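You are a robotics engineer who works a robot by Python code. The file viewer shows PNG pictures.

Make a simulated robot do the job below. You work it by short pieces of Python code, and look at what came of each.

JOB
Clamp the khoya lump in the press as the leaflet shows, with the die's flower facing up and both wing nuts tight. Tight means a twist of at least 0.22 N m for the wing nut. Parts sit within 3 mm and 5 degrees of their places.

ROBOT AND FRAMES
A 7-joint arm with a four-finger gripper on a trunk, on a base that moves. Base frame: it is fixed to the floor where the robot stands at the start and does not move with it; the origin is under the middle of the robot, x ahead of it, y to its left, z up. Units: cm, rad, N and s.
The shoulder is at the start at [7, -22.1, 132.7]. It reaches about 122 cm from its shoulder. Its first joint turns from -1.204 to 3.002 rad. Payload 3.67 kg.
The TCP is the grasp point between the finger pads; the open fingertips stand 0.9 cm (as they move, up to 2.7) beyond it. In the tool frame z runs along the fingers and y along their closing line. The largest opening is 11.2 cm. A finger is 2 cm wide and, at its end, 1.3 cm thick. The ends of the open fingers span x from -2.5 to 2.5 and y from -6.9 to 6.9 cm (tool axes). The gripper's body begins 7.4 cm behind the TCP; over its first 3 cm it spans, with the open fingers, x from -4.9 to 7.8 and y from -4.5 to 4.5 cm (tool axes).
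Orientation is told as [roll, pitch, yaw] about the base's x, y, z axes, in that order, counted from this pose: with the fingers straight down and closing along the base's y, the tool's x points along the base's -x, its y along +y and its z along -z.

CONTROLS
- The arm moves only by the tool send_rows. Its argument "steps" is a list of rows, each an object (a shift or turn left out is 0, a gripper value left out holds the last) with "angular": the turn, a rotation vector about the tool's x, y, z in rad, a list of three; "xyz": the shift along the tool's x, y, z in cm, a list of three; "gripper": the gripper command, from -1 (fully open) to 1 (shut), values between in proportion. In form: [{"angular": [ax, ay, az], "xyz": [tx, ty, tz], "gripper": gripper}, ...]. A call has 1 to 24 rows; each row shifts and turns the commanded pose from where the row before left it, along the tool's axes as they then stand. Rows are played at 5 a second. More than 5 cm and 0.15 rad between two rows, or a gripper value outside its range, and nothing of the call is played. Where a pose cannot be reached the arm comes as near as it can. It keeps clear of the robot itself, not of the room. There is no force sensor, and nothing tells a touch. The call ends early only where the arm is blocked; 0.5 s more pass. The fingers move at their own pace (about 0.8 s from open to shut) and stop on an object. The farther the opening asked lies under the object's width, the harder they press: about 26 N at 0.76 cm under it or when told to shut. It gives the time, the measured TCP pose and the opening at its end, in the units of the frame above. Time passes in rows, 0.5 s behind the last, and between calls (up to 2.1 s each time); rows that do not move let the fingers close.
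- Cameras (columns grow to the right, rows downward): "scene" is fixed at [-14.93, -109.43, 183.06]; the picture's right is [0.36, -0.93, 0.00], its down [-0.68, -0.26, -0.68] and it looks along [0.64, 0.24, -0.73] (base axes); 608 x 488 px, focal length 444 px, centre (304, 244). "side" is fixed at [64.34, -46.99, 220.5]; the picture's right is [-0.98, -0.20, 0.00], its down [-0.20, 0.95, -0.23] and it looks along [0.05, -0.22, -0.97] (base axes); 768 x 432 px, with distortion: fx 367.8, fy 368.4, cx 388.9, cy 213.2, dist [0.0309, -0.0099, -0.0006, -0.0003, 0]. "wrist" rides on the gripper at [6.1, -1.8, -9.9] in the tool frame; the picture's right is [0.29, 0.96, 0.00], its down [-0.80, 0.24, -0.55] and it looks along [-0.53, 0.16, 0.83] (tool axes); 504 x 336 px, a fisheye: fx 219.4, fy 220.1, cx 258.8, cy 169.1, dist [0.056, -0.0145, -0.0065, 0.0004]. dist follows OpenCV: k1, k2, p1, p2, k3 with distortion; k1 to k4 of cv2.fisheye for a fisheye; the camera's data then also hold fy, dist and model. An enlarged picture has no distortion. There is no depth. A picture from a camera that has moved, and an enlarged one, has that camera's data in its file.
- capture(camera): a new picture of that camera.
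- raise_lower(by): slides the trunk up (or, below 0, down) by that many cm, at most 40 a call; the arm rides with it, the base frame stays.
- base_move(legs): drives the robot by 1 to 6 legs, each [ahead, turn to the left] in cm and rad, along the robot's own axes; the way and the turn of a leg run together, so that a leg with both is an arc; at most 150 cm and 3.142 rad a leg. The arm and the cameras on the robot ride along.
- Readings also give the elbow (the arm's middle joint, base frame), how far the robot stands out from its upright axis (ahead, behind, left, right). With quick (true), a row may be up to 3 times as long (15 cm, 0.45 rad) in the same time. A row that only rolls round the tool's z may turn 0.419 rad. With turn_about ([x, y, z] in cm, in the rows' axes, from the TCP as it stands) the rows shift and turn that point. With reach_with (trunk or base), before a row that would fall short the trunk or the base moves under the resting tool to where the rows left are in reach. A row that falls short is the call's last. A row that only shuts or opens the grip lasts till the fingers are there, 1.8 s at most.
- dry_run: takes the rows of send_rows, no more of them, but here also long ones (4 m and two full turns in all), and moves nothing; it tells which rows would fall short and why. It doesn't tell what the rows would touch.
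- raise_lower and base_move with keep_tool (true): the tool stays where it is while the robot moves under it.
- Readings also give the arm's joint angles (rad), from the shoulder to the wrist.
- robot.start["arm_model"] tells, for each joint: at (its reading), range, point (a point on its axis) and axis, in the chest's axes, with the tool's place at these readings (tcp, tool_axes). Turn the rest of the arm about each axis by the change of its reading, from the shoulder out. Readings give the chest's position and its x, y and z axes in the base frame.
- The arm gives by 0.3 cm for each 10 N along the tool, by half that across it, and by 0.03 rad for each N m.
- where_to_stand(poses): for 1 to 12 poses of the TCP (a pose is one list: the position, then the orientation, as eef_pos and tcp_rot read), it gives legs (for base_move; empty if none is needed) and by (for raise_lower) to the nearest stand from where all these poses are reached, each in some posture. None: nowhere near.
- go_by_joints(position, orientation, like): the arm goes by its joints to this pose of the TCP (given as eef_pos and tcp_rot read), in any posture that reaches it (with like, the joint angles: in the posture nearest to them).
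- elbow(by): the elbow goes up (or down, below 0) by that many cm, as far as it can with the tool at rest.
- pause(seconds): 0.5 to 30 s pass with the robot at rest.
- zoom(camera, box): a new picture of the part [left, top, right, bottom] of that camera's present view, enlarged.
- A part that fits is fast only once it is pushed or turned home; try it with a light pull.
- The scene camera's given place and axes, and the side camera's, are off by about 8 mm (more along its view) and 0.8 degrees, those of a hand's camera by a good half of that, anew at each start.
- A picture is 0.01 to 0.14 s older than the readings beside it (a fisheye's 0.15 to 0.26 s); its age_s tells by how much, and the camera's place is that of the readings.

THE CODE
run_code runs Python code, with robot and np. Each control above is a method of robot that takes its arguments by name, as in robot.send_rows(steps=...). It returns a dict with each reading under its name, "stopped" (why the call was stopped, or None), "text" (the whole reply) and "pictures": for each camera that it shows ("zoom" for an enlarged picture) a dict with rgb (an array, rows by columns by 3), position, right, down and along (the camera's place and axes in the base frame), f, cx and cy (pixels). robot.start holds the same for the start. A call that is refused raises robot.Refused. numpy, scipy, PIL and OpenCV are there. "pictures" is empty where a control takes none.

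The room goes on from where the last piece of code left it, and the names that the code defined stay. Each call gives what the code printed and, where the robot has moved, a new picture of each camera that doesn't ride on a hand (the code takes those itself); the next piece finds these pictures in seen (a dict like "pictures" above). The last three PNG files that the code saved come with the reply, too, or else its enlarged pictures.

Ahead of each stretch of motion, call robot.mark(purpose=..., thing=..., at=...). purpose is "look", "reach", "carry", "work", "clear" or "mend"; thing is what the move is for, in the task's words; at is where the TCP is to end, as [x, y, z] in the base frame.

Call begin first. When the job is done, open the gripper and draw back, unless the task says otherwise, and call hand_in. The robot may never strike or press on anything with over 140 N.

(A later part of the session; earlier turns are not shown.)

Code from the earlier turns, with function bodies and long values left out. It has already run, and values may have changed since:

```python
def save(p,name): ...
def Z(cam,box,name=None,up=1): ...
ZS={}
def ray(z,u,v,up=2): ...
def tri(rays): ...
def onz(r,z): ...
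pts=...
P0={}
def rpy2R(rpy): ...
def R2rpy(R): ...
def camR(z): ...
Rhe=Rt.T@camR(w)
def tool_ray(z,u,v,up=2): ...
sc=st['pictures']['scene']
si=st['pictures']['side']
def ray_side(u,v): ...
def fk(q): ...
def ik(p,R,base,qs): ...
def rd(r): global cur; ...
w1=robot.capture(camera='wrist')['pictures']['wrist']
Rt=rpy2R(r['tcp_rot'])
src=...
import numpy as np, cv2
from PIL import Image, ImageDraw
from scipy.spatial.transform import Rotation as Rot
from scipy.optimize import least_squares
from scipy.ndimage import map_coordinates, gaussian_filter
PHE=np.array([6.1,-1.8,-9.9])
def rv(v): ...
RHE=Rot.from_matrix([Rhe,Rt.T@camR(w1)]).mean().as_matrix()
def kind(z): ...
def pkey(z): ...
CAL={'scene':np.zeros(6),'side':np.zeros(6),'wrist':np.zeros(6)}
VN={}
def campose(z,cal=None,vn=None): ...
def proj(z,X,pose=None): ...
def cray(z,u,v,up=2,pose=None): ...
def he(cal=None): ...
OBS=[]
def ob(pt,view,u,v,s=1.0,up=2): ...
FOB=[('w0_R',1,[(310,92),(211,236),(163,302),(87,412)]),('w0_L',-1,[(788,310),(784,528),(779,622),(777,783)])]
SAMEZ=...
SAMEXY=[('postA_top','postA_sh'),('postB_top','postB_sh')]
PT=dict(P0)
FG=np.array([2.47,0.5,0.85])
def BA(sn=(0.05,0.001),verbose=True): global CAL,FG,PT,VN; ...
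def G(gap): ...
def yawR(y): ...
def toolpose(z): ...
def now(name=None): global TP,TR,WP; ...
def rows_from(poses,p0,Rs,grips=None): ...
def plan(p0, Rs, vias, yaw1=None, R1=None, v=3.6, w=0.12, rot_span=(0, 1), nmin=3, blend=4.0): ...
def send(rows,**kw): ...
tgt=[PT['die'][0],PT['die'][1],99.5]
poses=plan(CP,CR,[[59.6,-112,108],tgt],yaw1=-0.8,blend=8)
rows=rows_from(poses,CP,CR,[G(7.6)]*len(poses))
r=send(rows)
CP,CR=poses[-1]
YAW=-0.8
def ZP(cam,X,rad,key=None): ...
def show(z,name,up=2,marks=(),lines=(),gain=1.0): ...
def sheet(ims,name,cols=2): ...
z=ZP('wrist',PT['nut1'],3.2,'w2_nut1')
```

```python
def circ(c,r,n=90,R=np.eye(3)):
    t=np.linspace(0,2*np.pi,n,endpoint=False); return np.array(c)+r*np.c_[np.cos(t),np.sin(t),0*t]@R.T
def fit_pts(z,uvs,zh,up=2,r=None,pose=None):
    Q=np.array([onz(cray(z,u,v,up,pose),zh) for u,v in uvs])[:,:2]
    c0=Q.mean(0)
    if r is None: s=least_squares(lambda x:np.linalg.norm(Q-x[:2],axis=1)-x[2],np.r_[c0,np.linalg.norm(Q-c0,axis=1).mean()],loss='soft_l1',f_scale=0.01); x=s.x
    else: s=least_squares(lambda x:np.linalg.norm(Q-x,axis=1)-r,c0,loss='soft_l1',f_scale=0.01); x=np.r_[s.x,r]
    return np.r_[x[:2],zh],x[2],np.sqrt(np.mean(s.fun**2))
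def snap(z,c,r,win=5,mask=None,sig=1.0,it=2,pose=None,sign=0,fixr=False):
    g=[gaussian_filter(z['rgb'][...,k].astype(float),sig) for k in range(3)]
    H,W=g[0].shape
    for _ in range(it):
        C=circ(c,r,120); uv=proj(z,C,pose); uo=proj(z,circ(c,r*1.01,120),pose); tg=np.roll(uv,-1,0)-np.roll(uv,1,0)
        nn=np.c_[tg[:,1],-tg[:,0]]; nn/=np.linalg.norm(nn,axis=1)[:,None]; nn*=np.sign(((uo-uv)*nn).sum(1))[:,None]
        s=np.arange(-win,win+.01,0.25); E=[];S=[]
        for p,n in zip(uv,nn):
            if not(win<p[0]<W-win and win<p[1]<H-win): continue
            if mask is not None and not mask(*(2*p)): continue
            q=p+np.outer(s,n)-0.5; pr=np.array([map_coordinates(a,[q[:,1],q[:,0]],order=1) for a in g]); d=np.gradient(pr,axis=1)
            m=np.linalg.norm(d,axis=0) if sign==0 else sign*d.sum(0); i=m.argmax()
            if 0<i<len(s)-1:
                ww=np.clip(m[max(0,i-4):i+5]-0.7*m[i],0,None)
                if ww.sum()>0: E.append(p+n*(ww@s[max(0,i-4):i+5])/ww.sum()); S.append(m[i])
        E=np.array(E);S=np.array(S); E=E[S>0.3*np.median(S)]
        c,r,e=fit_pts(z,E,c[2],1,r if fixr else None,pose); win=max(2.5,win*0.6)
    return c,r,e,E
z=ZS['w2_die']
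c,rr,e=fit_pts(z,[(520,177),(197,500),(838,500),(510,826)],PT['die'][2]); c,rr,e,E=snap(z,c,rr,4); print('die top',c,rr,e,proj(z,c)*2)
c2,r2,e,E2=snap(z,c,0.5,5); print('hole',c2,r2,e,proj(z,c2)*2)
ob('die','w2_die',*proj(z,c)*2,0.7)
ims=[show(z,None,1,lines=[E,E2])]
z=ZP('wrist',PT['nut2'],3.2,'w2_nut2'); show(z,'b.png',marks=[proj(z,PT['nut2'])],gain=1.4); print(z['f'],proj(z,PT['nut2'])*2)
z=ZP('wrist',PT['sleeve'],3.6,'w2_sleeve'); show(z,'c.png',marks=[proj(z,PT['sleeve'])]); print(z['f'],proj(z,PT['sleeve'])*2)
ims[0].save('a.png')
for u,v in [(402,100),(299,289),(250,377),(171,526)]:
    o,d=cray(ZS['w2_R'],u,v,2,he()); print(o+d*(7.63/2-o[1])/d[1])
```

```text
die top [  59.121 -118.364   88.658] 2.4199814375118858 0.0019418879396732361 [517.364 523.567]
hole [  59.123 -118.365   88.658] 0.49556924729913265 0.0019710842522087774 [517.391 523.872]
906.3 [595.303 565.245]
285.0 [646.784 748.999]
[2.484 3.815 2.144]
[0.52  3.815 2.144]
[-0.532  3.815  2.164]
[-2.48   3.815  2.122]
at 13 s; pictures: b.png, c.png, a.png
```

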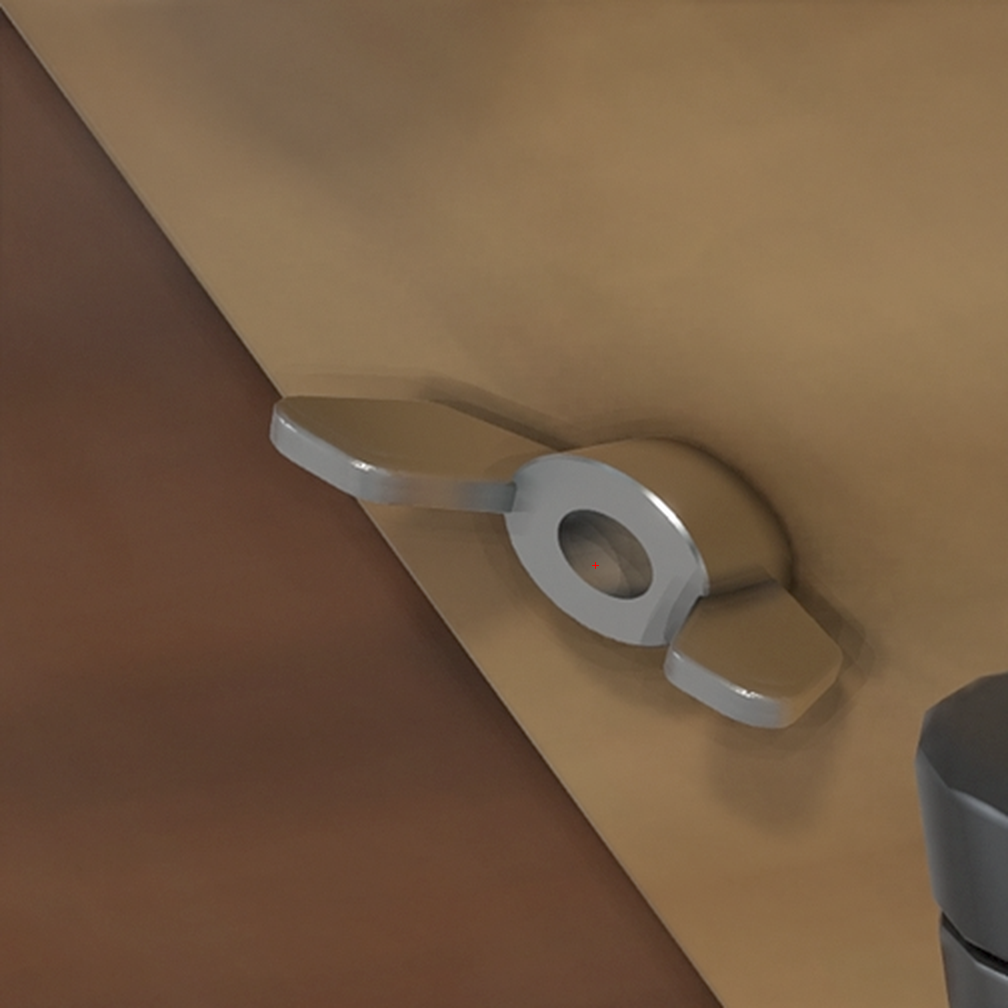

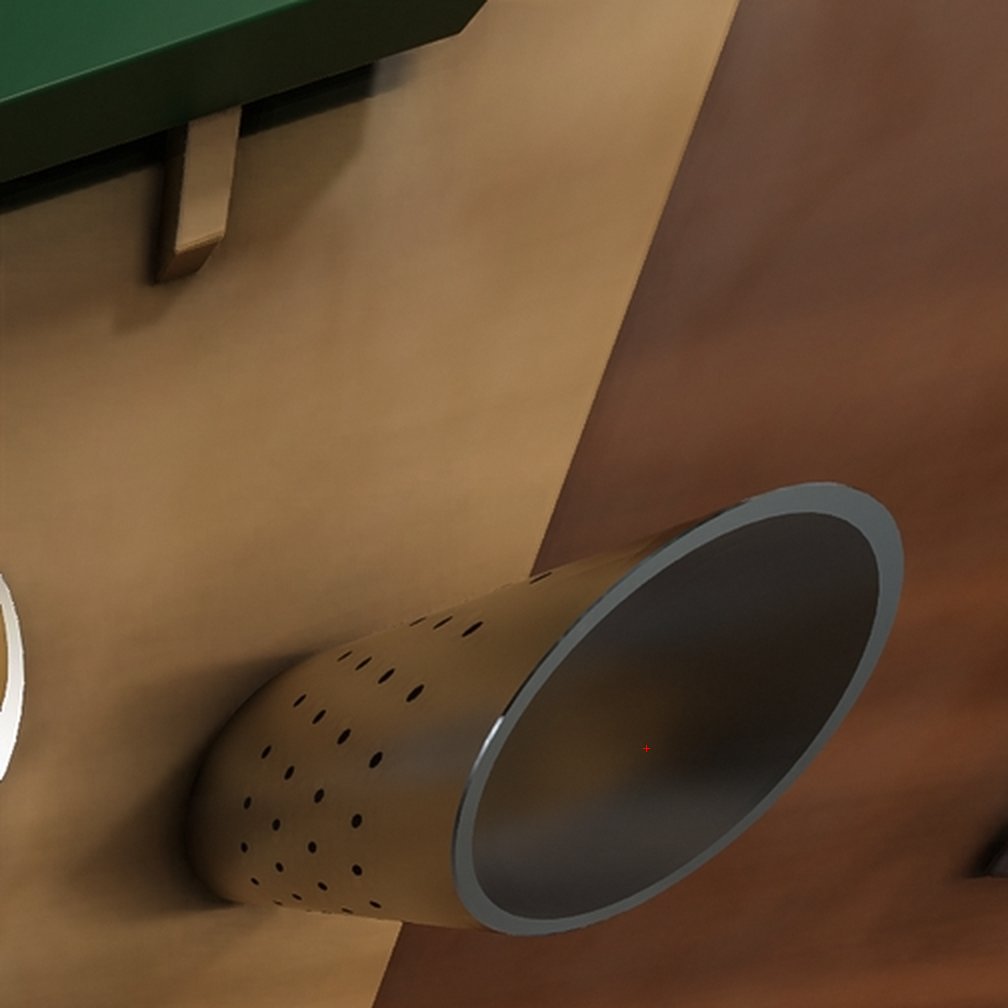

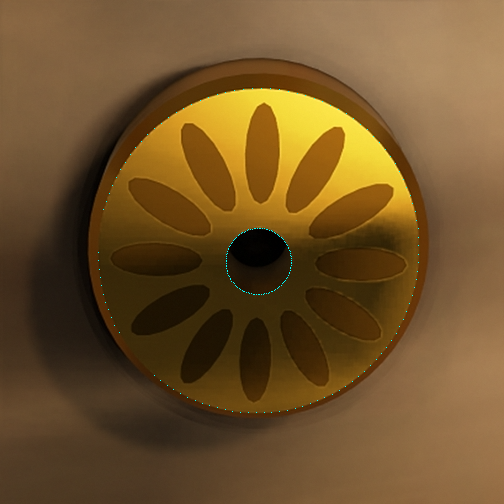

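```python
def setob(pt,view,uv,s):
    global OBS
    OBS[:]=[o for o in OBS if not(o[0]==pt and o[1]==view)]; OBS.append((pt,view,uv[0],uv[1],s))
def refine(pt,view,r,win=4,s=0.5,guess=None,add=True,**kw):
    z=ZS[view]
    if guess is None:
        oo=[o for o in OBS if o[0]==pt and o[1]==view]
        c=onz(cray(z,oo[0][2],oo[0][3],1),PT[pt][2]) if oo else PT[pt]
    else: c=onz(cray(z,*guess),PT[pt][2])
    c,rr,e,E=snap(z,c,r,win,**kw); uv=proj(z,c)
    print(pt,view,c,'r %.3f e %.3f'%(rr,e),uv*2,len(E))
    if add: setob(pt,view,uv,s)
    lo=np.maximum(E.min(0)-8,0).astype(int); hi=(E.max(0)+8).astype(int); sz=max(hi-lo)
    a=(255*(z['rgb']/255.)**(1/1.4)).astype(np.uint8)
    im=Image.fromarray(a).crop((lo[0],lo[1],lo[0]+sz,lo[1]+sz)).resize((300,300),Image.LANCZOS); d=ImageDraw.Draw(im)
    for u,v in (E-lo)*300/sz: d.point([u,v],fill=(255,0,0))
    d.text((2,2),pt+' '+view,fill=(0,255,0))
    return im
ims=[]
c,rr,e=fit_pts(ZS['w2_sleeve'],[(808,512),(879,590),(472,850),(540,918),(740,815),(600,620)],PT['sleeve'][2]); print(c,rr,e)
ims.append(refine('sleeve','w2_sleeve',rr,3,guess=proj(ZS['w2_sleeve'],c)*2,sign=1))
for v in ['sc_p1','si_parts']: ims.append(refine('sleeve',v,2.75,3,sign=1))
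for v in ['sc_p1','si_parts','si_parts2']: ims.append(refine('die',v,0.5,3,sign=1))
ims.append(refine('nut2','w2_nut2',0.45,5,guess=(605,554),sign=1))
for v in ['sc_p2','si_parts2','w1_bar']:
    ims.append(refine('nut2',v,0.45,2.5,sign=1,s=0.6)); ims.append(refine('nut1',v,0.45,2.5,sign=1,s=0.7)) if v!='w1_bar' else None
for v in ['sc_p3','si_parts','w1_bar']:
    for h in ['holeA','holeB']: ims.append(refine(h,v,0.52,2.5,sign=1))
ims.append(refine('postB_top','w1_press',0.3,2.5,sign=-1))
ims.append(refine('postB_top','si_press',0.3,2.0,sign=-1))
sheet(ims,'a.png',5)
BA()
```

```text
[  60.197 -102.101   95.644] 2.6508491923947197 0.03211411312054189
sleeve w2_sleeve [  60.227 -102.088   95.644] r 2.663 e 0.003 [656.089 746.213] 120
sleeve sc_p1 [  60.267 -102.205   95.644] r 2.670 e 0.004 [311.048 171.413] 120
sleeve si_parts [  60.213 -102.214   95.644] r 2.663 e 0.005 [573.455 453.862] 120
die sc_p1 [  59.135 -118.536   88.658] r 0.491 e 0.004 [1001.297  626.197] 120
die si_parts [  59.129 -118.513   88.658] r 0.485 e 0.008 [649.505 158.346] 120
die si_parts2 [  59.135 -118.523   88.658] r 0.486 e 0.005 [394.314 675.998] 120
nut2 w2_nut2 [  48.496 -133.235   88.371] r 0.436 e 0.001 [605.576 555.012] 120
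nut2 sc_p2 [  48.468 -133.439   88.371] r 0.434 e 0.003 [882.356 605.547] 120
nut1 sc_p2 [  56.349 -132.442   88.372] r 0.432 e 0.004 [863.756 262.899] 120
nut2 si_parts2 [  48.492 -133.374   88.371] r 0.424 e 0.007 [782.102 336.748] 120
nut1 si_parts2 [  56.358 -132.395   88.372] r 0.421 e 0.012 [543.788 321.599] 120
nut2 w1_bar [  48.563 -133.407   88.371] r 0.409 e 0.010 [207.639 842.32 ] 120
holeA sc_p3 [  47.272 -100.651   89.498] r 0.504 e 0.008 [250.73  312.922] 120
holeB sc_p3 [  42.521 -114.241   89.499] r 0.504 e 0.007 [855.65  714.446] 120
holeA si_parts [  47.226 -100.664   89.498] r 0.484 e 0.012 [879.008 613.249] 120
holeB si_parts [  42.487 -114.229   89.499] r 0.479 e 0.013 [1048.064  319.019] 120
holeA w1_bar [  47.262 -100.684   89.498] r 0.481 e 0.010 [762.482 693.064] 120
holeB w1_bar [  42.528 -114.283   89.499] r 0.492 e 0.007 [399.516 599.906] 120
postB_top w1_press [ 68.772 -76.453 103.804] r 0.300 e 0.004 [296.546 812.667] 120
postB_top si_press [ 68.715 -76.469 103.804] r 0.301 e 0.011 [861.525 158.238] 120
cost 11.248933913735282 n 194 99
scene [ 0.245 -0.008  0.445] [-0.463  0.401  0.126]
side [-0.179 -0.364  0.141] [0.355 0.142 0.515]
wrist [-0.371  0.019  1.206] [ 0.128 -0.132  0.418]
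wrist sd [0.033 0.059 0.076] [0.184 0.118 0.107] FG [2.483 0.509 0.843] he [ 5.339 -1.957 -8.906]
view (np.float64(53.62), np.float64(-115.31), np.float64(109.39)) [ 0.006 -0.009  0.014] [-0.006 -0.12   0.109]
view (np.float64(55.6), np.float64(-79.59), np.float64(126.12)) [-0.008  0.011 -0.014] [ 0.015  0.159 -0.14 ]
bar1 [ 49.419 -99.143  89.577] [0.097 0.094 0.122]
bar2 [ 46.46  -98.161  89.577] [0.093 0.089 0.122]
bar3 [  40.429 -115.414   89.577] [0.088 0.097 0.122]
bar4 [  43.387 -116.431   89.577] [0.088 0.097 0.122]
board1 [  71.756 -100.998   87.006] [0.178 0.104 0.25 ]
c1 [ 80.192 -60.888  88.702] [0.193 0.139 0.186]
c2 [ 66.969 -57.184  88.702] [0.166 0.141 0.186]
c3 [ 61.122 -78.157  88.702] [0.132 0.102 0.186]
c4 [ 74.361 -81.833  88.702] [0.16  0.109 0.186]
die [  59.131 -118.361   88.695] [0.071 0.066 0.128]
holeA [  47.279 -100.546   89.578] [0.07  0.061 0.121]
holeB [  42.545 -114.081   89.578] [0.069 0.073 0.121]
lump [  52.736 -112.124   91.789] [0.143 0.097 0.226]
nut1 [  56.349 -132.225   88.381] [0.082 0.093 0.126]
nut2 [  48.509 -133.212   88.38 ] [0.077 0.093 0.125]
pin_top [ 70.678 -69.545  90.092] [0.122 0.079 0.175]
plunger [  42.65  -125.615   92.609] [0.081 0.09  0.133]
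postA_sh [ 72.609 -62.653 100.386] [0.14  0.099 0.15 ]
postA_top [ 72.608 -62.652 103.822] [0.14  0.099 0.141]
postB_sh [ 68.75  -76.438 100.386] [0.107 0.065 0.15 ]
postB_top [ 68.75  -76.439 103.822] [0.107 0.064 0.141]
sleeve [  60.243 -102.1     95.686] [0.063 0.055 0.109]
  big ('bar1', 'si_parts', array([ 2.373, -5.14 ]), 2.0)
at 13 s; pictures: a.png
```

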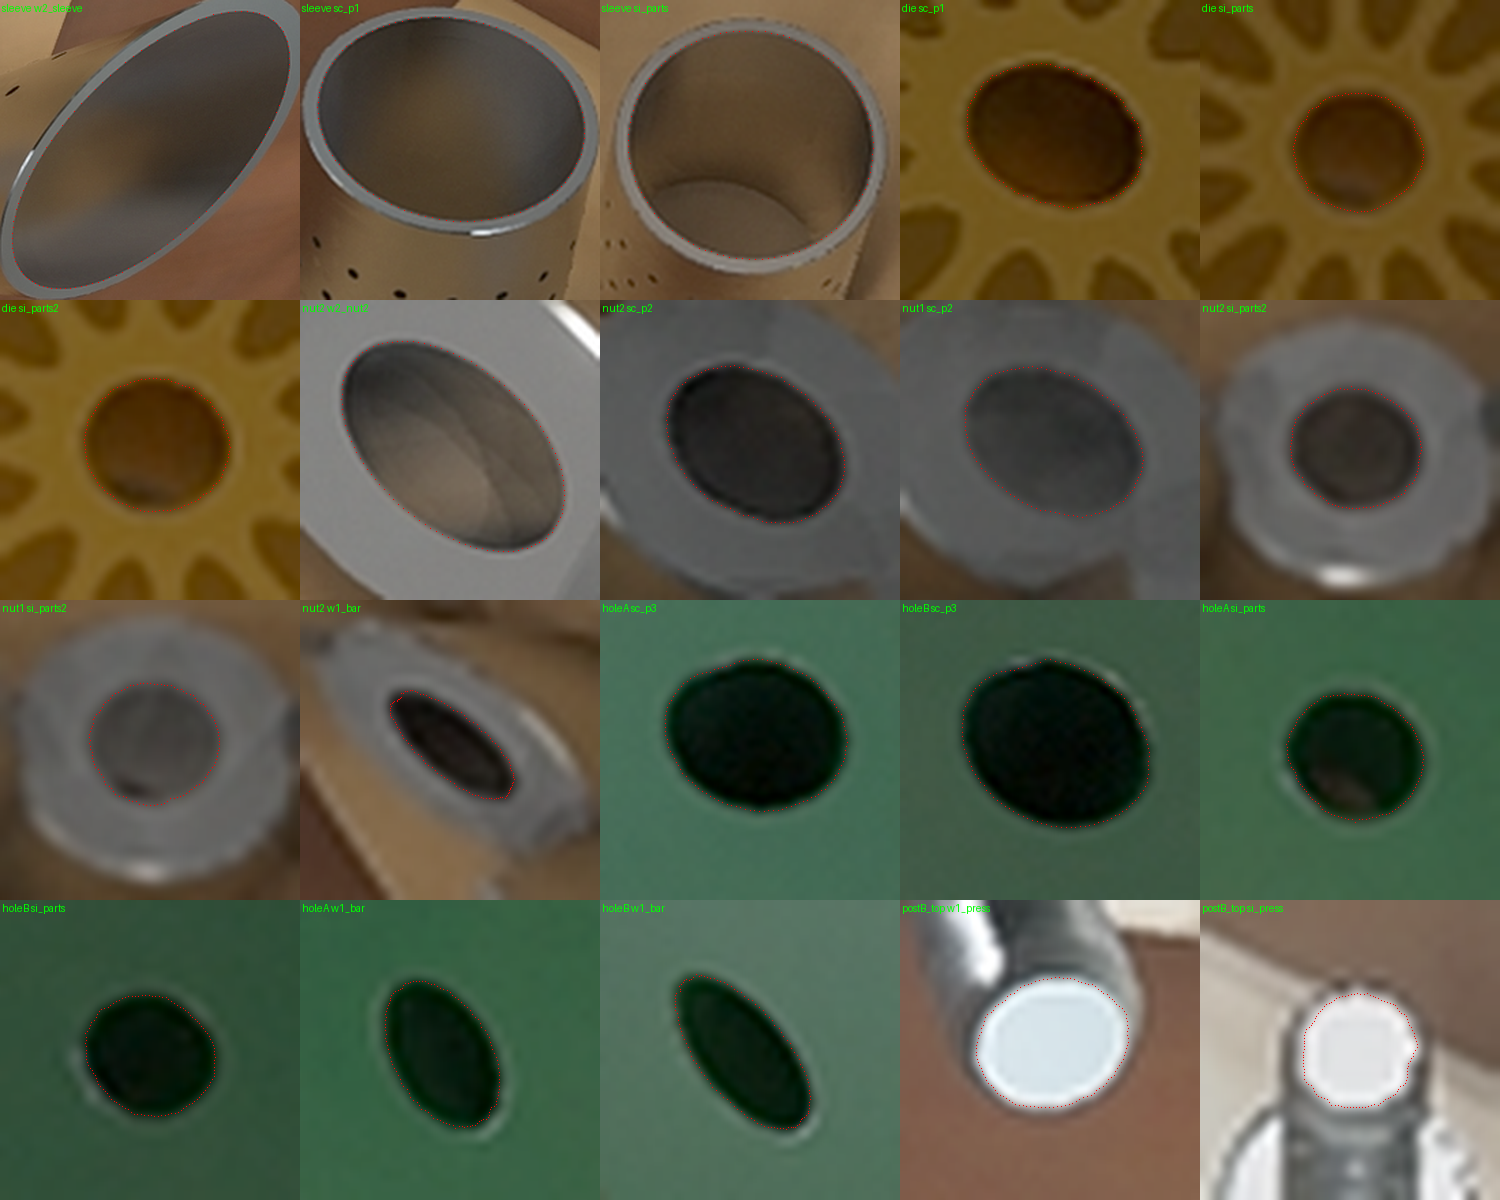

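```python
def z_on_cyl(z,u,v,c,r,near=True,up=2,pose=None):
    o,d=cray(z,u,v,up,pose); a=d[:2]@d[:2]; b=2*d[:2]@(o[:2]-c[:2]); cc=(o[:2]-c[:2])@(o[:2]-c[:2])-r*r
    D=b*b-4*a*cc
    if D<0: return None
    t=(-b-np.sqrt(D))/(2*a) if near else (-b+np.sqrt(D))/(2*a); return (o+t*d)[2]
D=PT['die']; z=ZS['w2_die']
print('die outer',fit_pts(z,[(177,490),(857,490),(520,147),(510,836)],D[2]-0.16))
print('die bottom',z_on_cyl(z,520,116,D,2.58),z_on_cyl(ZS['sc_p1'],995,769,D,2.58),z_on_cyl(ZS['si_parts2'],388,770,D,2.58))
S=PT['sleeve']
print('sleeve outer',fit_pts(ZS['w2_sleeve'],[(830,482),(904,570),(530,936),(720,511),(780,801)],S[2]))
print('sleeve bottom',z_on_cyl(ZS['sc_p1'],268,521,S,2.96),z_on_cyl(ZS['si_parts'],548,608,S,2.96),z_on_cyl(ZS['w2_sleeve'],186,820,S,2.96))
Pl=PT['plunger']
print('pl top',fit_pts(ZS['sc_p2'],[(483,566),(580,650),(525,703),(425,610)],Pl[2]))
for zz in (88.4,88.6,88.8,89.0): print('pl disc',zz,fit_pts(ZS['sc_p2'],[(400,613),(310,705),(480,860),(587,770)],zz))
print('pl bottom',z_on_cyl(ZS['sc_p2'],440,893,Pl,2.58),z_on_cyl(ZS['si_parts2'],915,659,Pl,2.58))
L=PT['lump']
print('lump top',fit_pts(ZS['sc_p1'],[(665,615),(585,680),(695,768),(768,705)],L[2]))
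def width(z,a,b,X):
    d1=cray(z,*a)[1];o,d2=cray(z,*b); return np.arccos(d1@d2)*np.linalg.norm(X-o)
print('lump w',width(ZS['sc_p1'],(540,750),(771,775),L-[0,0,2]),width(ZS['si_parts'],(724,322),(847,332),L-[0,0,2]))
print('pin w',width(ZS['sc_press'],(588,570),(616,570),PT['pin_top']),'post',width(ZS['sc_press'],(764,450),(814,450),PT['postB_sh']),'stud',width(ZS['sc_press'],(773,340),(802,340),PT['postB_top']))
print('base top by pin',z_on_cyl(ZS['sc_press'],602,587,PT['pin_top'],0.4))
for k,uv in [('bar2',(124,351)),('bar3',(890,866))]:
    o,d=cray(ZS['sc_p3'],*uv); t=(PT[k][:2]-o[:2])@d[:2]/(d[:2]@d[:2]); print('bar bottom',o+t*d)
z=ZP('wrist',PT['lump']-[0,0,2],4,'w2_lump'); show(z,'a.png')
```

```text
die outer (array([  59.122, -118.356,   88.535]), np.float64(2.5781872974635305), np.float64(0.0014830454060671937))
die bottom 87.0569897858021 87.11289372882986 87.21868503922443
sleeve outer (array([  60.236, -102.118,   95.686]), np.float64(2.960727338329707), np.float64(0.02238200389457664))
sleeve bottom 87.24610119551846 87.26602912827556 87.24820063841143
pl top (array([  42.602, -125.601,   92.609]), np.float64(1.3968291181846229), np.float64(0.005695498517820521))
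pl disc 88.4 (array([  42.773, -125.653,   88.4  ]), np.float64(2.571964048986841), np.float64(0.010136210440869388))
pl disc 88.6 (array([  42.651, -125.619,   88.6  ]), np.float64(2.566511737438246), np.float64(0.010114637425749504))
pl disc 88.8 (array([  42.53 , -125.585,   88.8  ]), np.float64(2.5610594233058244), np.float64(0.010093065319484491))
pl disc 89.0 (array([  42.408, -125.55 ,   89.   ]), np.float64(2.5556071066238566), np.float64(0.010071494092201079))
pl bottom 87.20996326389846 87.30169544166986
lump top (array([  52.766, -112.116,   91.789]), np.float64(1.8591937661681934), np.float64(0.013579058381335742))
lump w 4.66633747309945 4.830889454507274
pin w 0.8489977223414806 post 1.3995432934991483 stud 0.7946675086629659
base top by pin 88.85757646150246
bar bottom [ 46.465 -98.186  88.067]
bar bottom [  40.427 -115.436   88.146]
at 13 s; pictures: a.png
```

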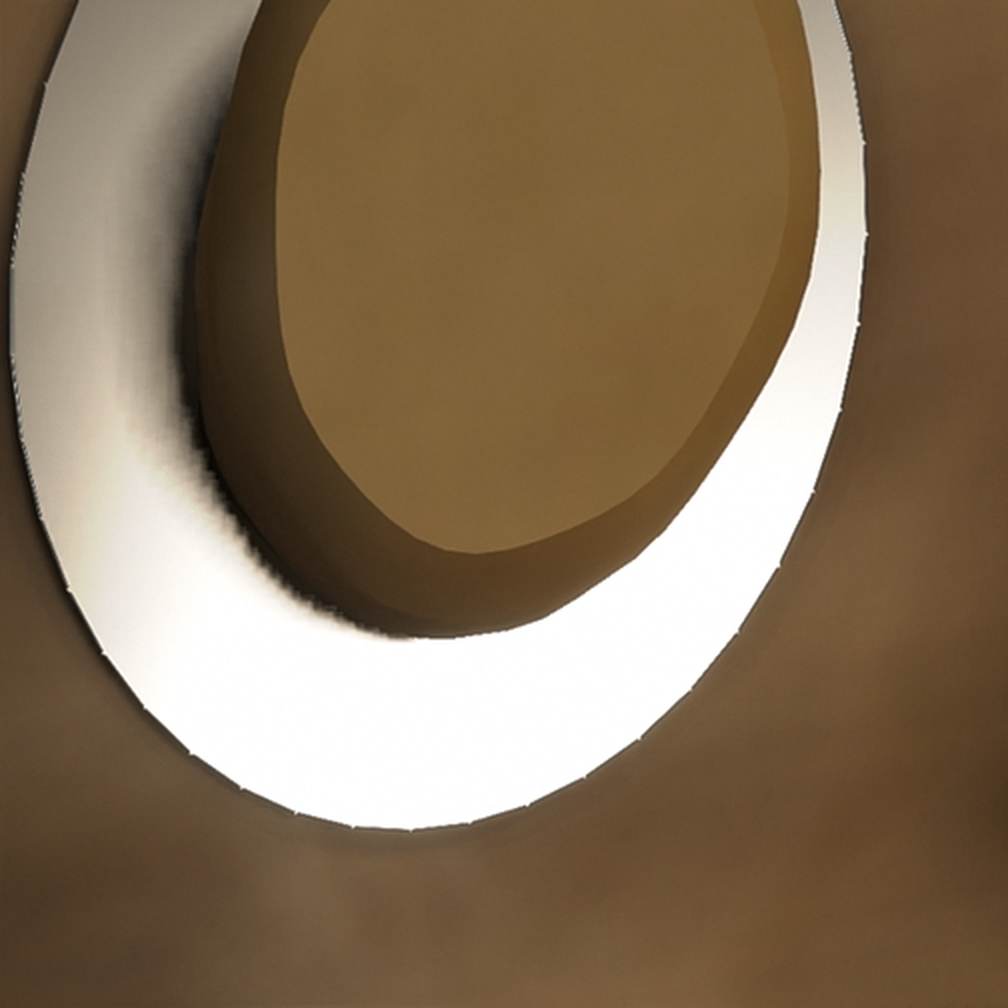

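```python
def tipz(gap): return 2.7-(5.7-np.sqrt(5.7**2-(gap/2-1.455)**2))
def move(vias,yaw=None,grip=None,R1=None,start=None,dry=False,pre=(),post=(),**kw):
    global YAW,GOAL
    p0,Rs=(TP,TR) if start is None else start
    poses=plan(p0,Rs,vias,yaw1=YAW if yaw is None else yaw,R1=R1,**kw)
    n=len(poses)
    gs=None if grip is None else ([grip(i/(n-1)) for i in range(n)] if callable(grip) else [grip]*n)
    rows=list(pre)+rows_from(poses,p0,Rs,gs)+list(post)
    if dry:
        print(len(rows),robot.dry_run(steps=rows[:24])['text']); return rows
    r=send(rows); GOAL=poses[-1]
    if yaw is not None: YAW=yaw
    now(); print('  err',TP-GOAL[0],np.round(Rot.from_matrix(TR@GOAL[1].T).as_rotvec(),4),'rows',len(rows))
    return r
def mark(p,t,at): robot.mark(purpose=p,thing=t,at=[round(float(a),2) for a in at])
def wshow(name): Image.fromarray(WP['rgb']).resize((1008,672),Image.LANCZOS).save(name)
tgt=[59.125,-118.36,90.15]
mark('reach','die',tgt)
r=move([tgt],v=2.5)
wshow('a.png')
z=ZP('wrist',PT['die'],3.4,'w3_die')
im=refine('die','w3_die',0.495,8,add=False); im2=refine('die','w3_die',2.42,6,add=False); show(z,'b.png',marks=[proj(z,PT['die'])])
```

```text
t 14.9 pos [59.13, -118.25, 90.69] rot [-0.018, 0.001, -0.794] gap 7.76 stopped None
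  q [2.016, 0.824, 0.452, 1.658, 1.888, 0.813, -2.232] elbow [23.88, -118.39, 145.35] base [10.13, -47.41, -0.419] chest [10.19, -47.44, 132.7]
tool(cam) [  59.115 -118.383   90.693] [-0.018 -0.001 -0.795]
  err [-0.01  -0.023  0.543] [-0.013  0.012  0.005] rows 7
die w3_die [  59.202 -118.373   88.695] r 0.519 e 0.033 [498.556 533.551] 106
die w3_die [  59.142 -118.371   88.695] r 2.404 e 0.027 [494.764 526.702] 87
at 15 s; pictures: scene, side, a.png, b.png
```

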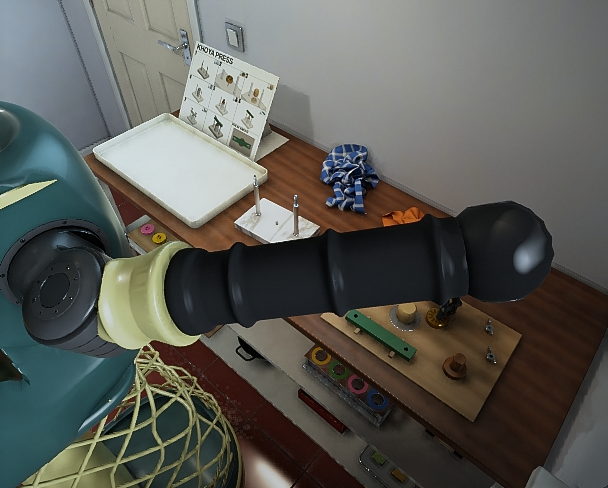

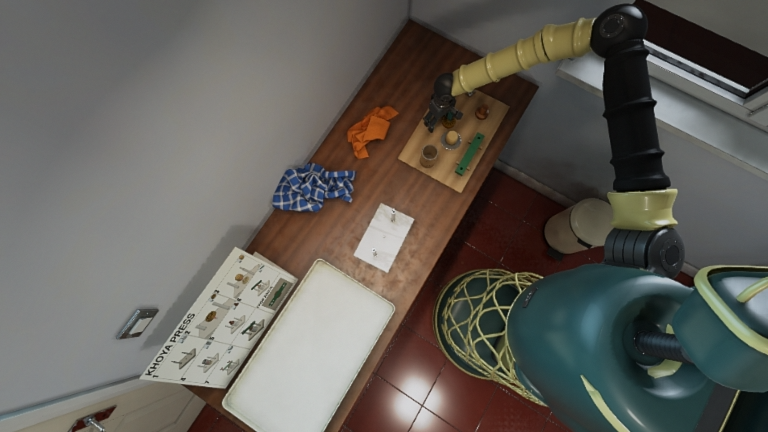

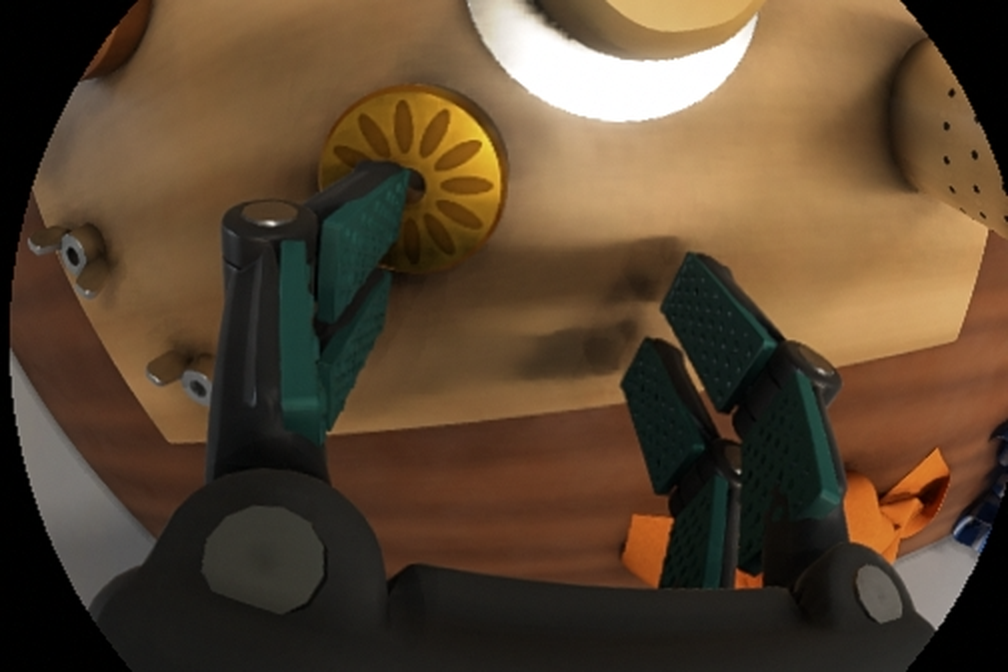

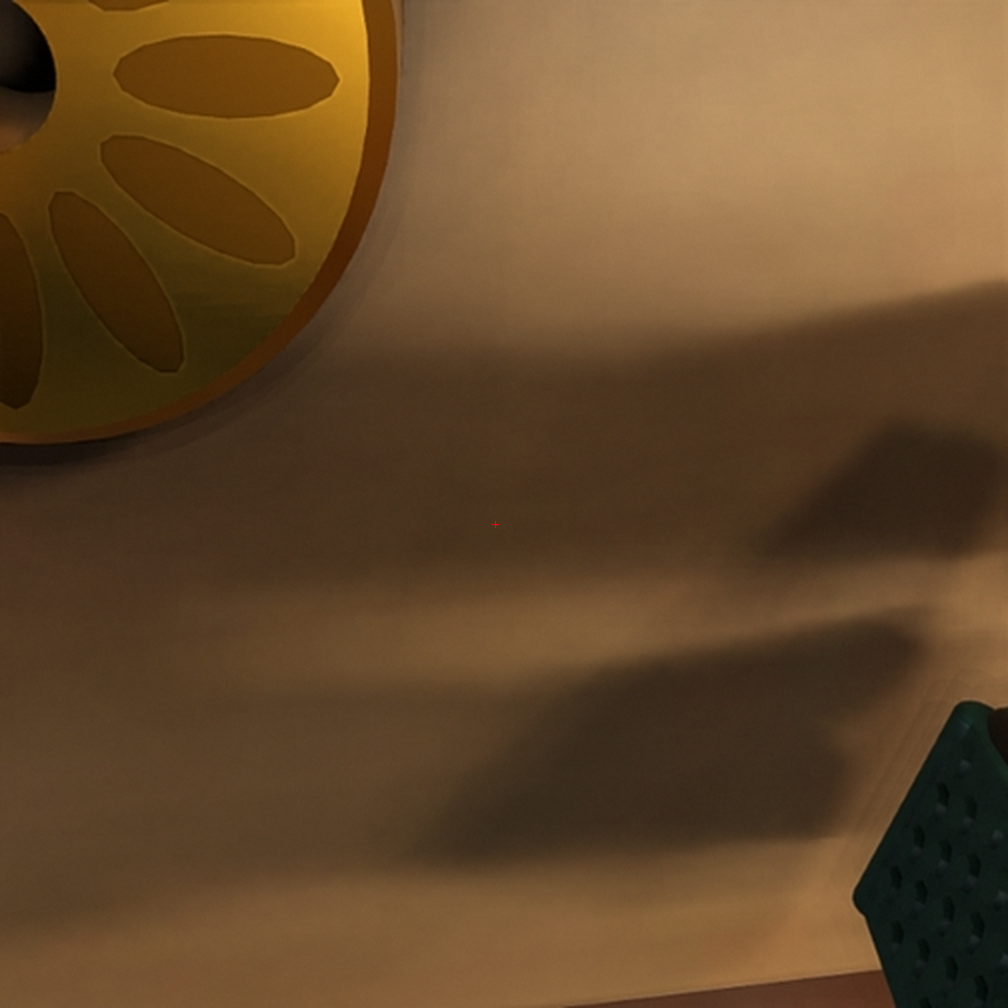

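```python
def fray(z,u,v,up=2):
    K=np.array([[z['f'],0,z['cx']],[0,z['fy'],z['cy']],[0,0,1]])
    n=cv2.fisheye.undistortPoints(np.array([[[u/up,v/up]]],float),K,np.array(z['dist'],float))[0,0]
    R,p=campose(z); d=R@np.array([n[0],n[1],1]); return p,d/np.linalg.norm(d)
for k in ['nut1','nut2','die']: print(k,proj(WP,PT[k])*2)
Dn=onz(fray(WP,410,183),PT['die'][2]); print(Dn)
z=ZP('wrist',Dn,3.2,'w3_die'); show(z,'a.png',marks=[proj(z,Dn)])
ims=[]
for k in ['nut1','nut2']:
    z=ZP('wrist',PT[k],3.0,'w3_'+k); ims.append(show(z,None,1.5,marks=[proj(z,PT[k])],gain=1.3))
sheet(ims,'b.png')
z=ZP('scene',Dn,9); show(z,'c.png',marks=[proj(z,Dn),proj(z,PT['die']),proj(z,PT['lump'])],gain=1.3)
```

```text
nut1 [197.624 389.311]
nut2 [ 71.454 255.233]
die [532.207 292.824]
[  54.854 -119.567   88.695]
at 15 s; pictures: a.png, b.png, c.png
```

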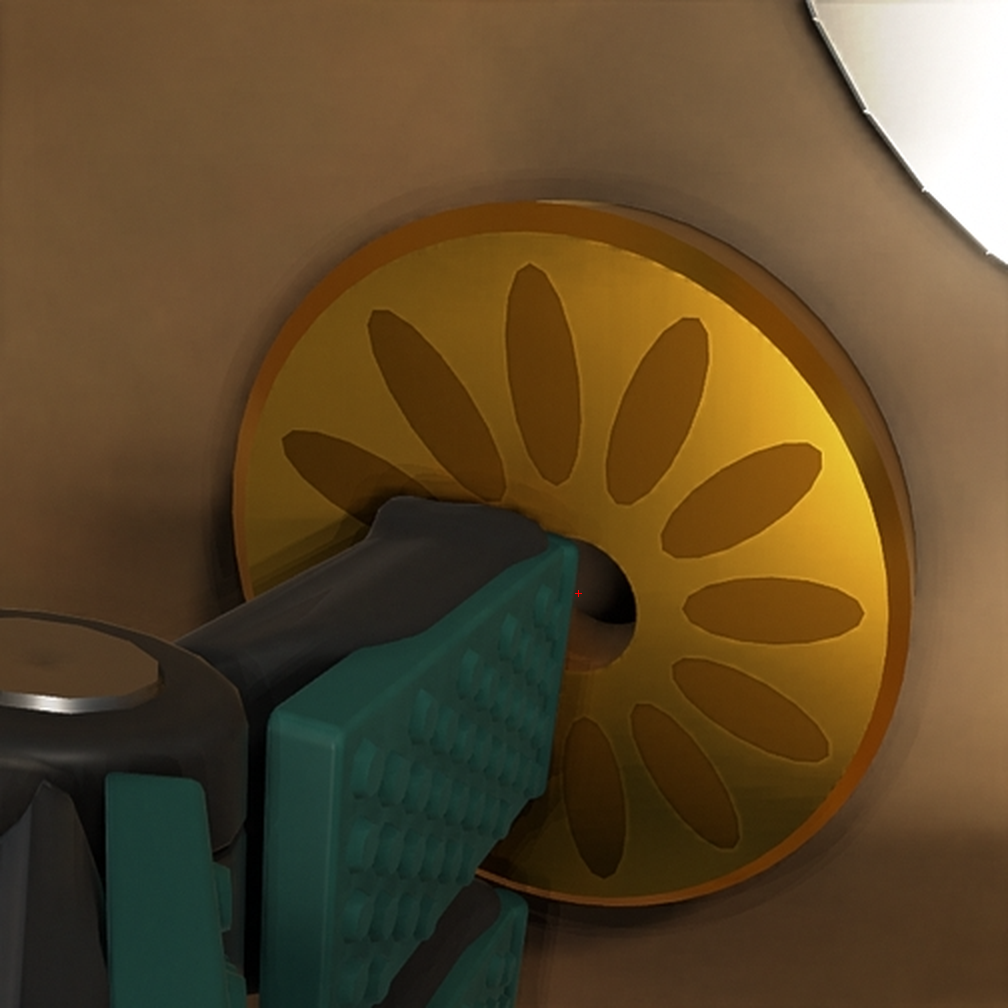

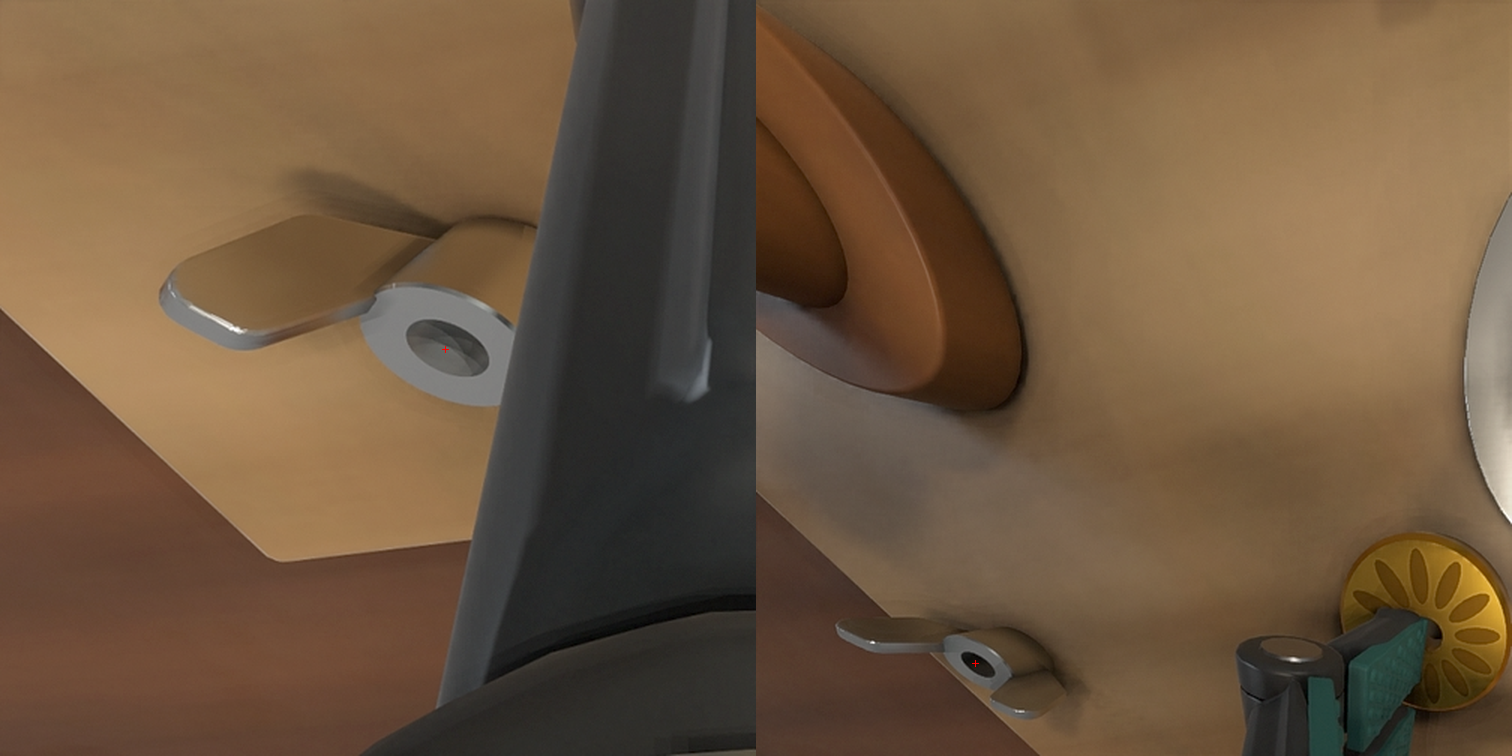

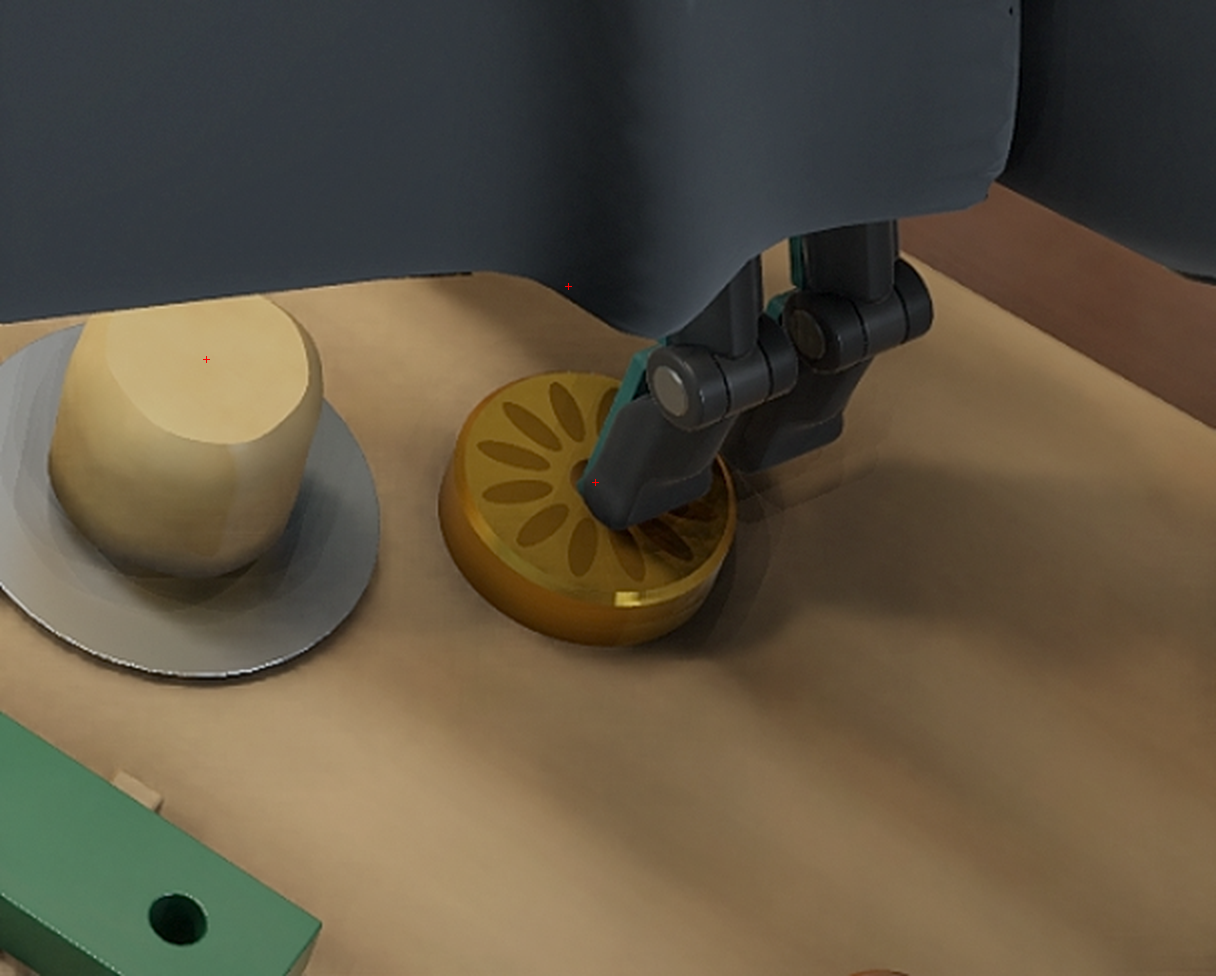

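```python
refine('nut1','w3_nut1',0.436,5,sign=1); refine('nut2','w3_nut2',0.436,2.5,sign=1,s=0.7)
BA(verbose=False)
z=ZS['w3_die']
c,rr,e=fit_pts(z,[(530,232),(888,630),(610,897),(246,500),(760,320)],PT['die'][2]); print(c,rr,e)
c,rr,e,E=snap(z,c,rr,4,mask=lambda u,v: v<560 or u>560); print(c,rr,e)
Dn=c
tgt=[Dn[0],Dn[1],92.6]
mark('mend','die',tgt)
r=move([[GOAL[0][0],GOAL[0][1],93.4],[Dn[0],Dn[1],93.4],tgt],yaw=-1.15,start=GOAL,v=1.6,rot_span=(0.2,1),blend=1.5)
wshow('a.png')
z=ZP('wrist',Dn,3.4,'w4_die')
c,rr,e,E=snap(z,Dn,0.495,8,sign=1); print(c,rr,e); c,rr,e,E=snap(z,c,2.42,5); print(c,rr,e); show(z,'b.png',marks=[proj(z,Dn)],lines=[E])
```

```text
nut1 w3_nut1 [  56.35  -132.188   88.381] r 0.430 e 0.002 [597.25  464.834] 120
nut2 w3_nut2 [  48.577 -133.214   88.38 ] r 0.421 e 0.005 [296.472 886.719] 120
cost 12.054829087982128 n 204 105
scene [ 0.241 -0.027  0.381] [-0.474  0.405  0.13 ]
side [-0.195 -0.339  0.062] [0.363 0.133 0.522]
wrist [-0.37   0.009  1.206] [ 0.073 -0.139  0.42 ]
wrist sd [0.032 0.057 0.076] [0.163 0.114 0.103] FG [2.484 0.509 0.843] he [ 5.348 -1.959 -8.9  ]
  big ('bar1', 'si_parts', array([ 2.378, -5.143]), 2.0)
[  54.891 -119.664   88.654] 2.3982551578360516 0.019538772664247764
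[  54.894 -119.674   88.654] 2.3974609033323415 0.002266067065606675
t 17.1 pos [54.84, -119.55, 92.54] rot [0.001, -0.007, -1.147] gap 7.61 stopped None
  q [2.131, 0.885, 0.351, 1.74, 1.88, 0.792, -1.904] elbow [19.76, -118.9, 147.48] base [10.13, -47.41, -0.419] chest [10.29, -47.53, 132.61]
tool(cam) [  54.79  -119.584   92.534] [ 0.002 -0.007 -1.149]
  err [-0.105  0.091 -0.066] [-0.005 -0.004  0.001] rows 8
[  54.815 -119.593   88.654] 0.4913943529376681 0.0014737930779107342
[  54.816 -119.596   88.654] 2.3981013495062675 0.014739454823310627
at 17 s; pictures: scene, side, a.png, b.png
```

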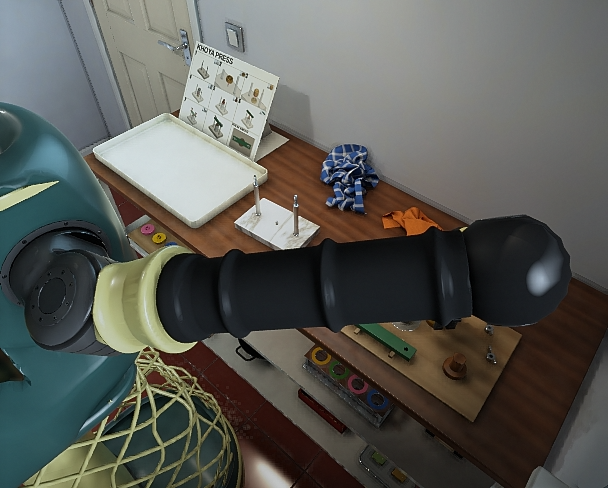

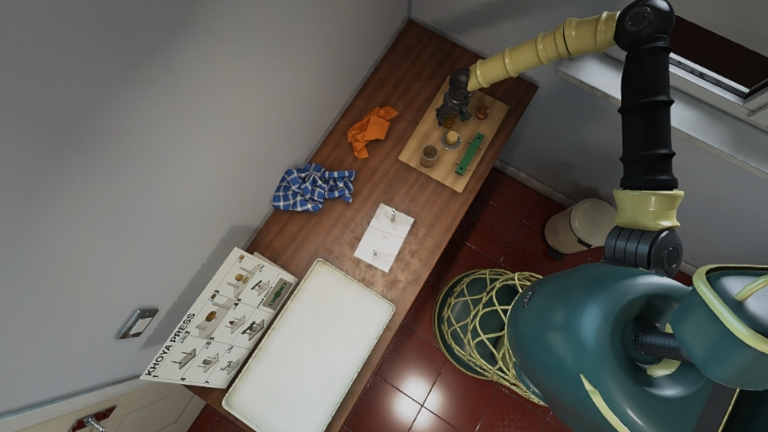

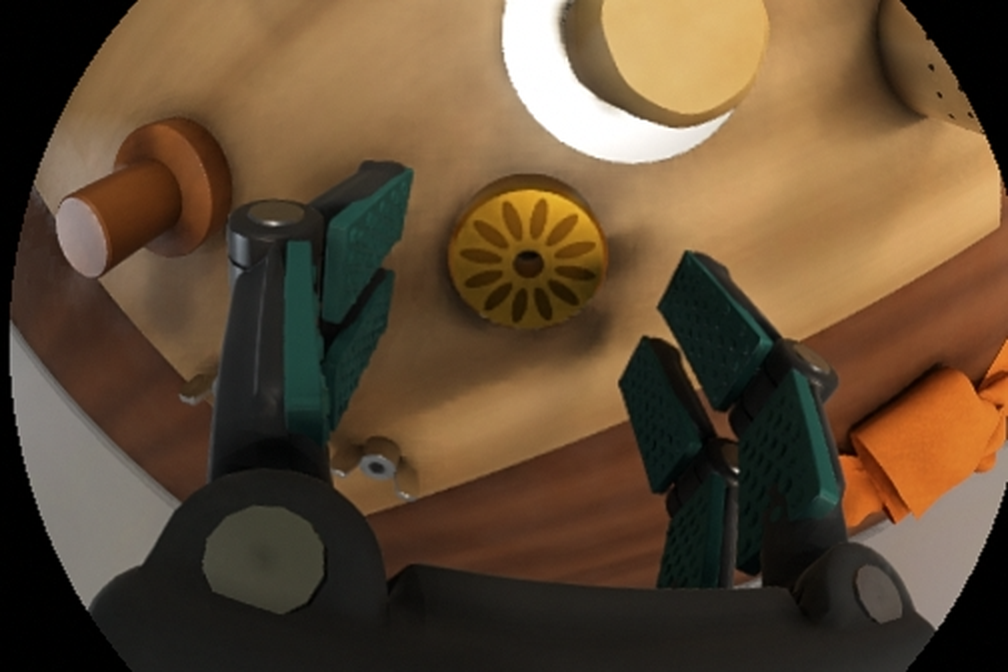

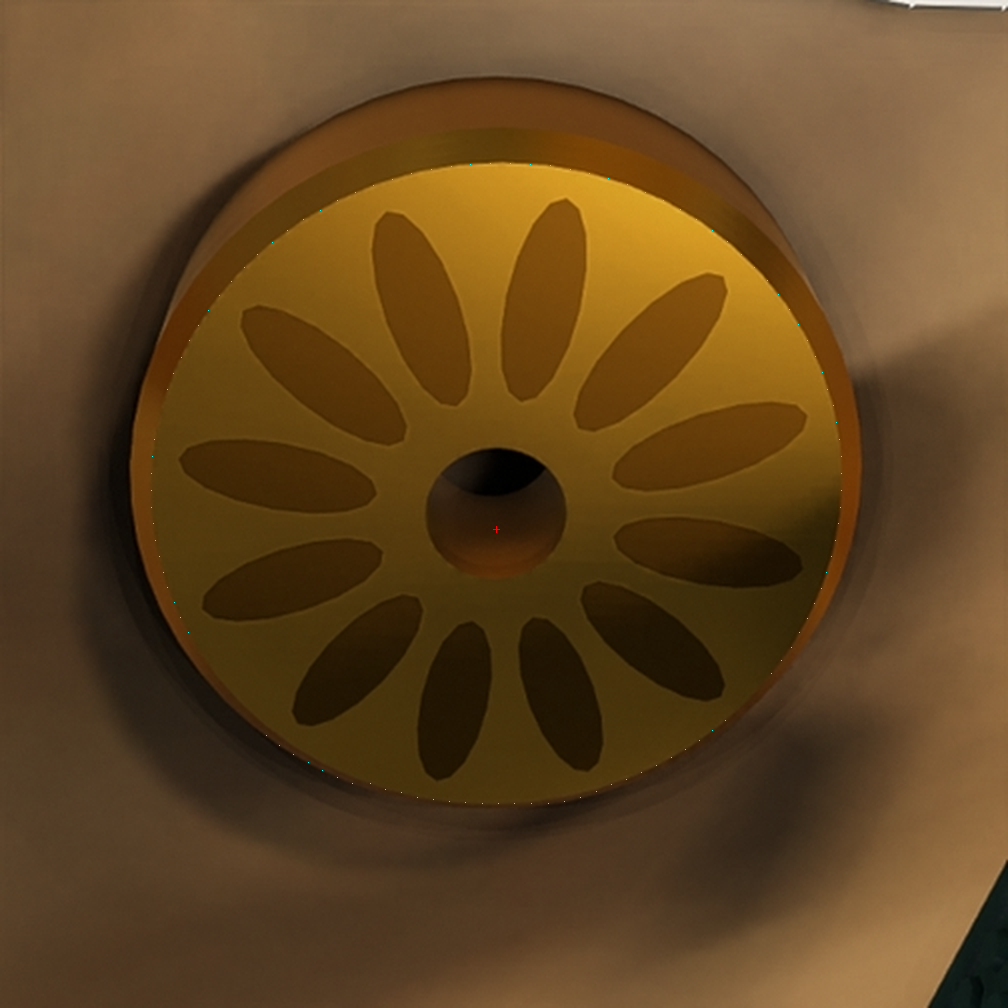

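```python
Dn=c
ims=[]
z=ZP('wrist',PT['nut1'],3.0,'w4_nut1'); ims.append(refine('nut1','w4_nut1',0.433,5,sign=1)); a=show(z,None,1.5,gain=1.3)
z=ZP('wrist',PT['plunger'],1.8,'w4_pl'); ims.append(refine('plunger','w4_pl',1.3,8,sign=-1,add=False)); b=show(z,None,1.5,gain=1.3)
sheet([a,b],'b.png'); sheet(ims,'c.png')
tgt=[Dn[0],Dn[1],90.15]
mark('reach','die',tgt)
r=move([tgt],v=1.2)
z=ZP('wrist',Dn,3.4,'w5_die')
c,rr,e,E=snap(z,Dn,0.492,8,sign=1); print(c,rr,e, 'in tool',TR.T@(c-TP))
wshow('a.png')
```

```text
nut1 w4_nut1 [  56.245 -132.168   88.342] r 0.432 e 0.001 [541.789 445.753] 120
plunger w4_pl [  42.611 -125.614   92.572] r 1.284 e 0.005 [327.949 895.52 ] 120
t 18.4 pos [54.88, -119.63, 90.23] rot [0.003, 0.005, -1.149] gap 7.61 stopped None
  q [2.077, 0.88, 0.367, 1.714, 1.881, 0.768, -1.913] elbow [20.61, -119.12, 146.19] base [10.13, -47.41, -0.419] chest [10.3, -47.52, 132.61]
tool(cam) [  54.847 -119.55    90.084] [ 0.003  0.004 -1.148]
  err [ 0.031  0.046 -0.066] [ 0.004 -0.001  0.002] rows 4
[  54.783 -119.55    88.654] 0.4678699687512894 0.038278427496300546 in tool [ 0.02  -0.063  1.43 ]
at 18 s; pictures: scene, side, b.png, c.png, a.png
```

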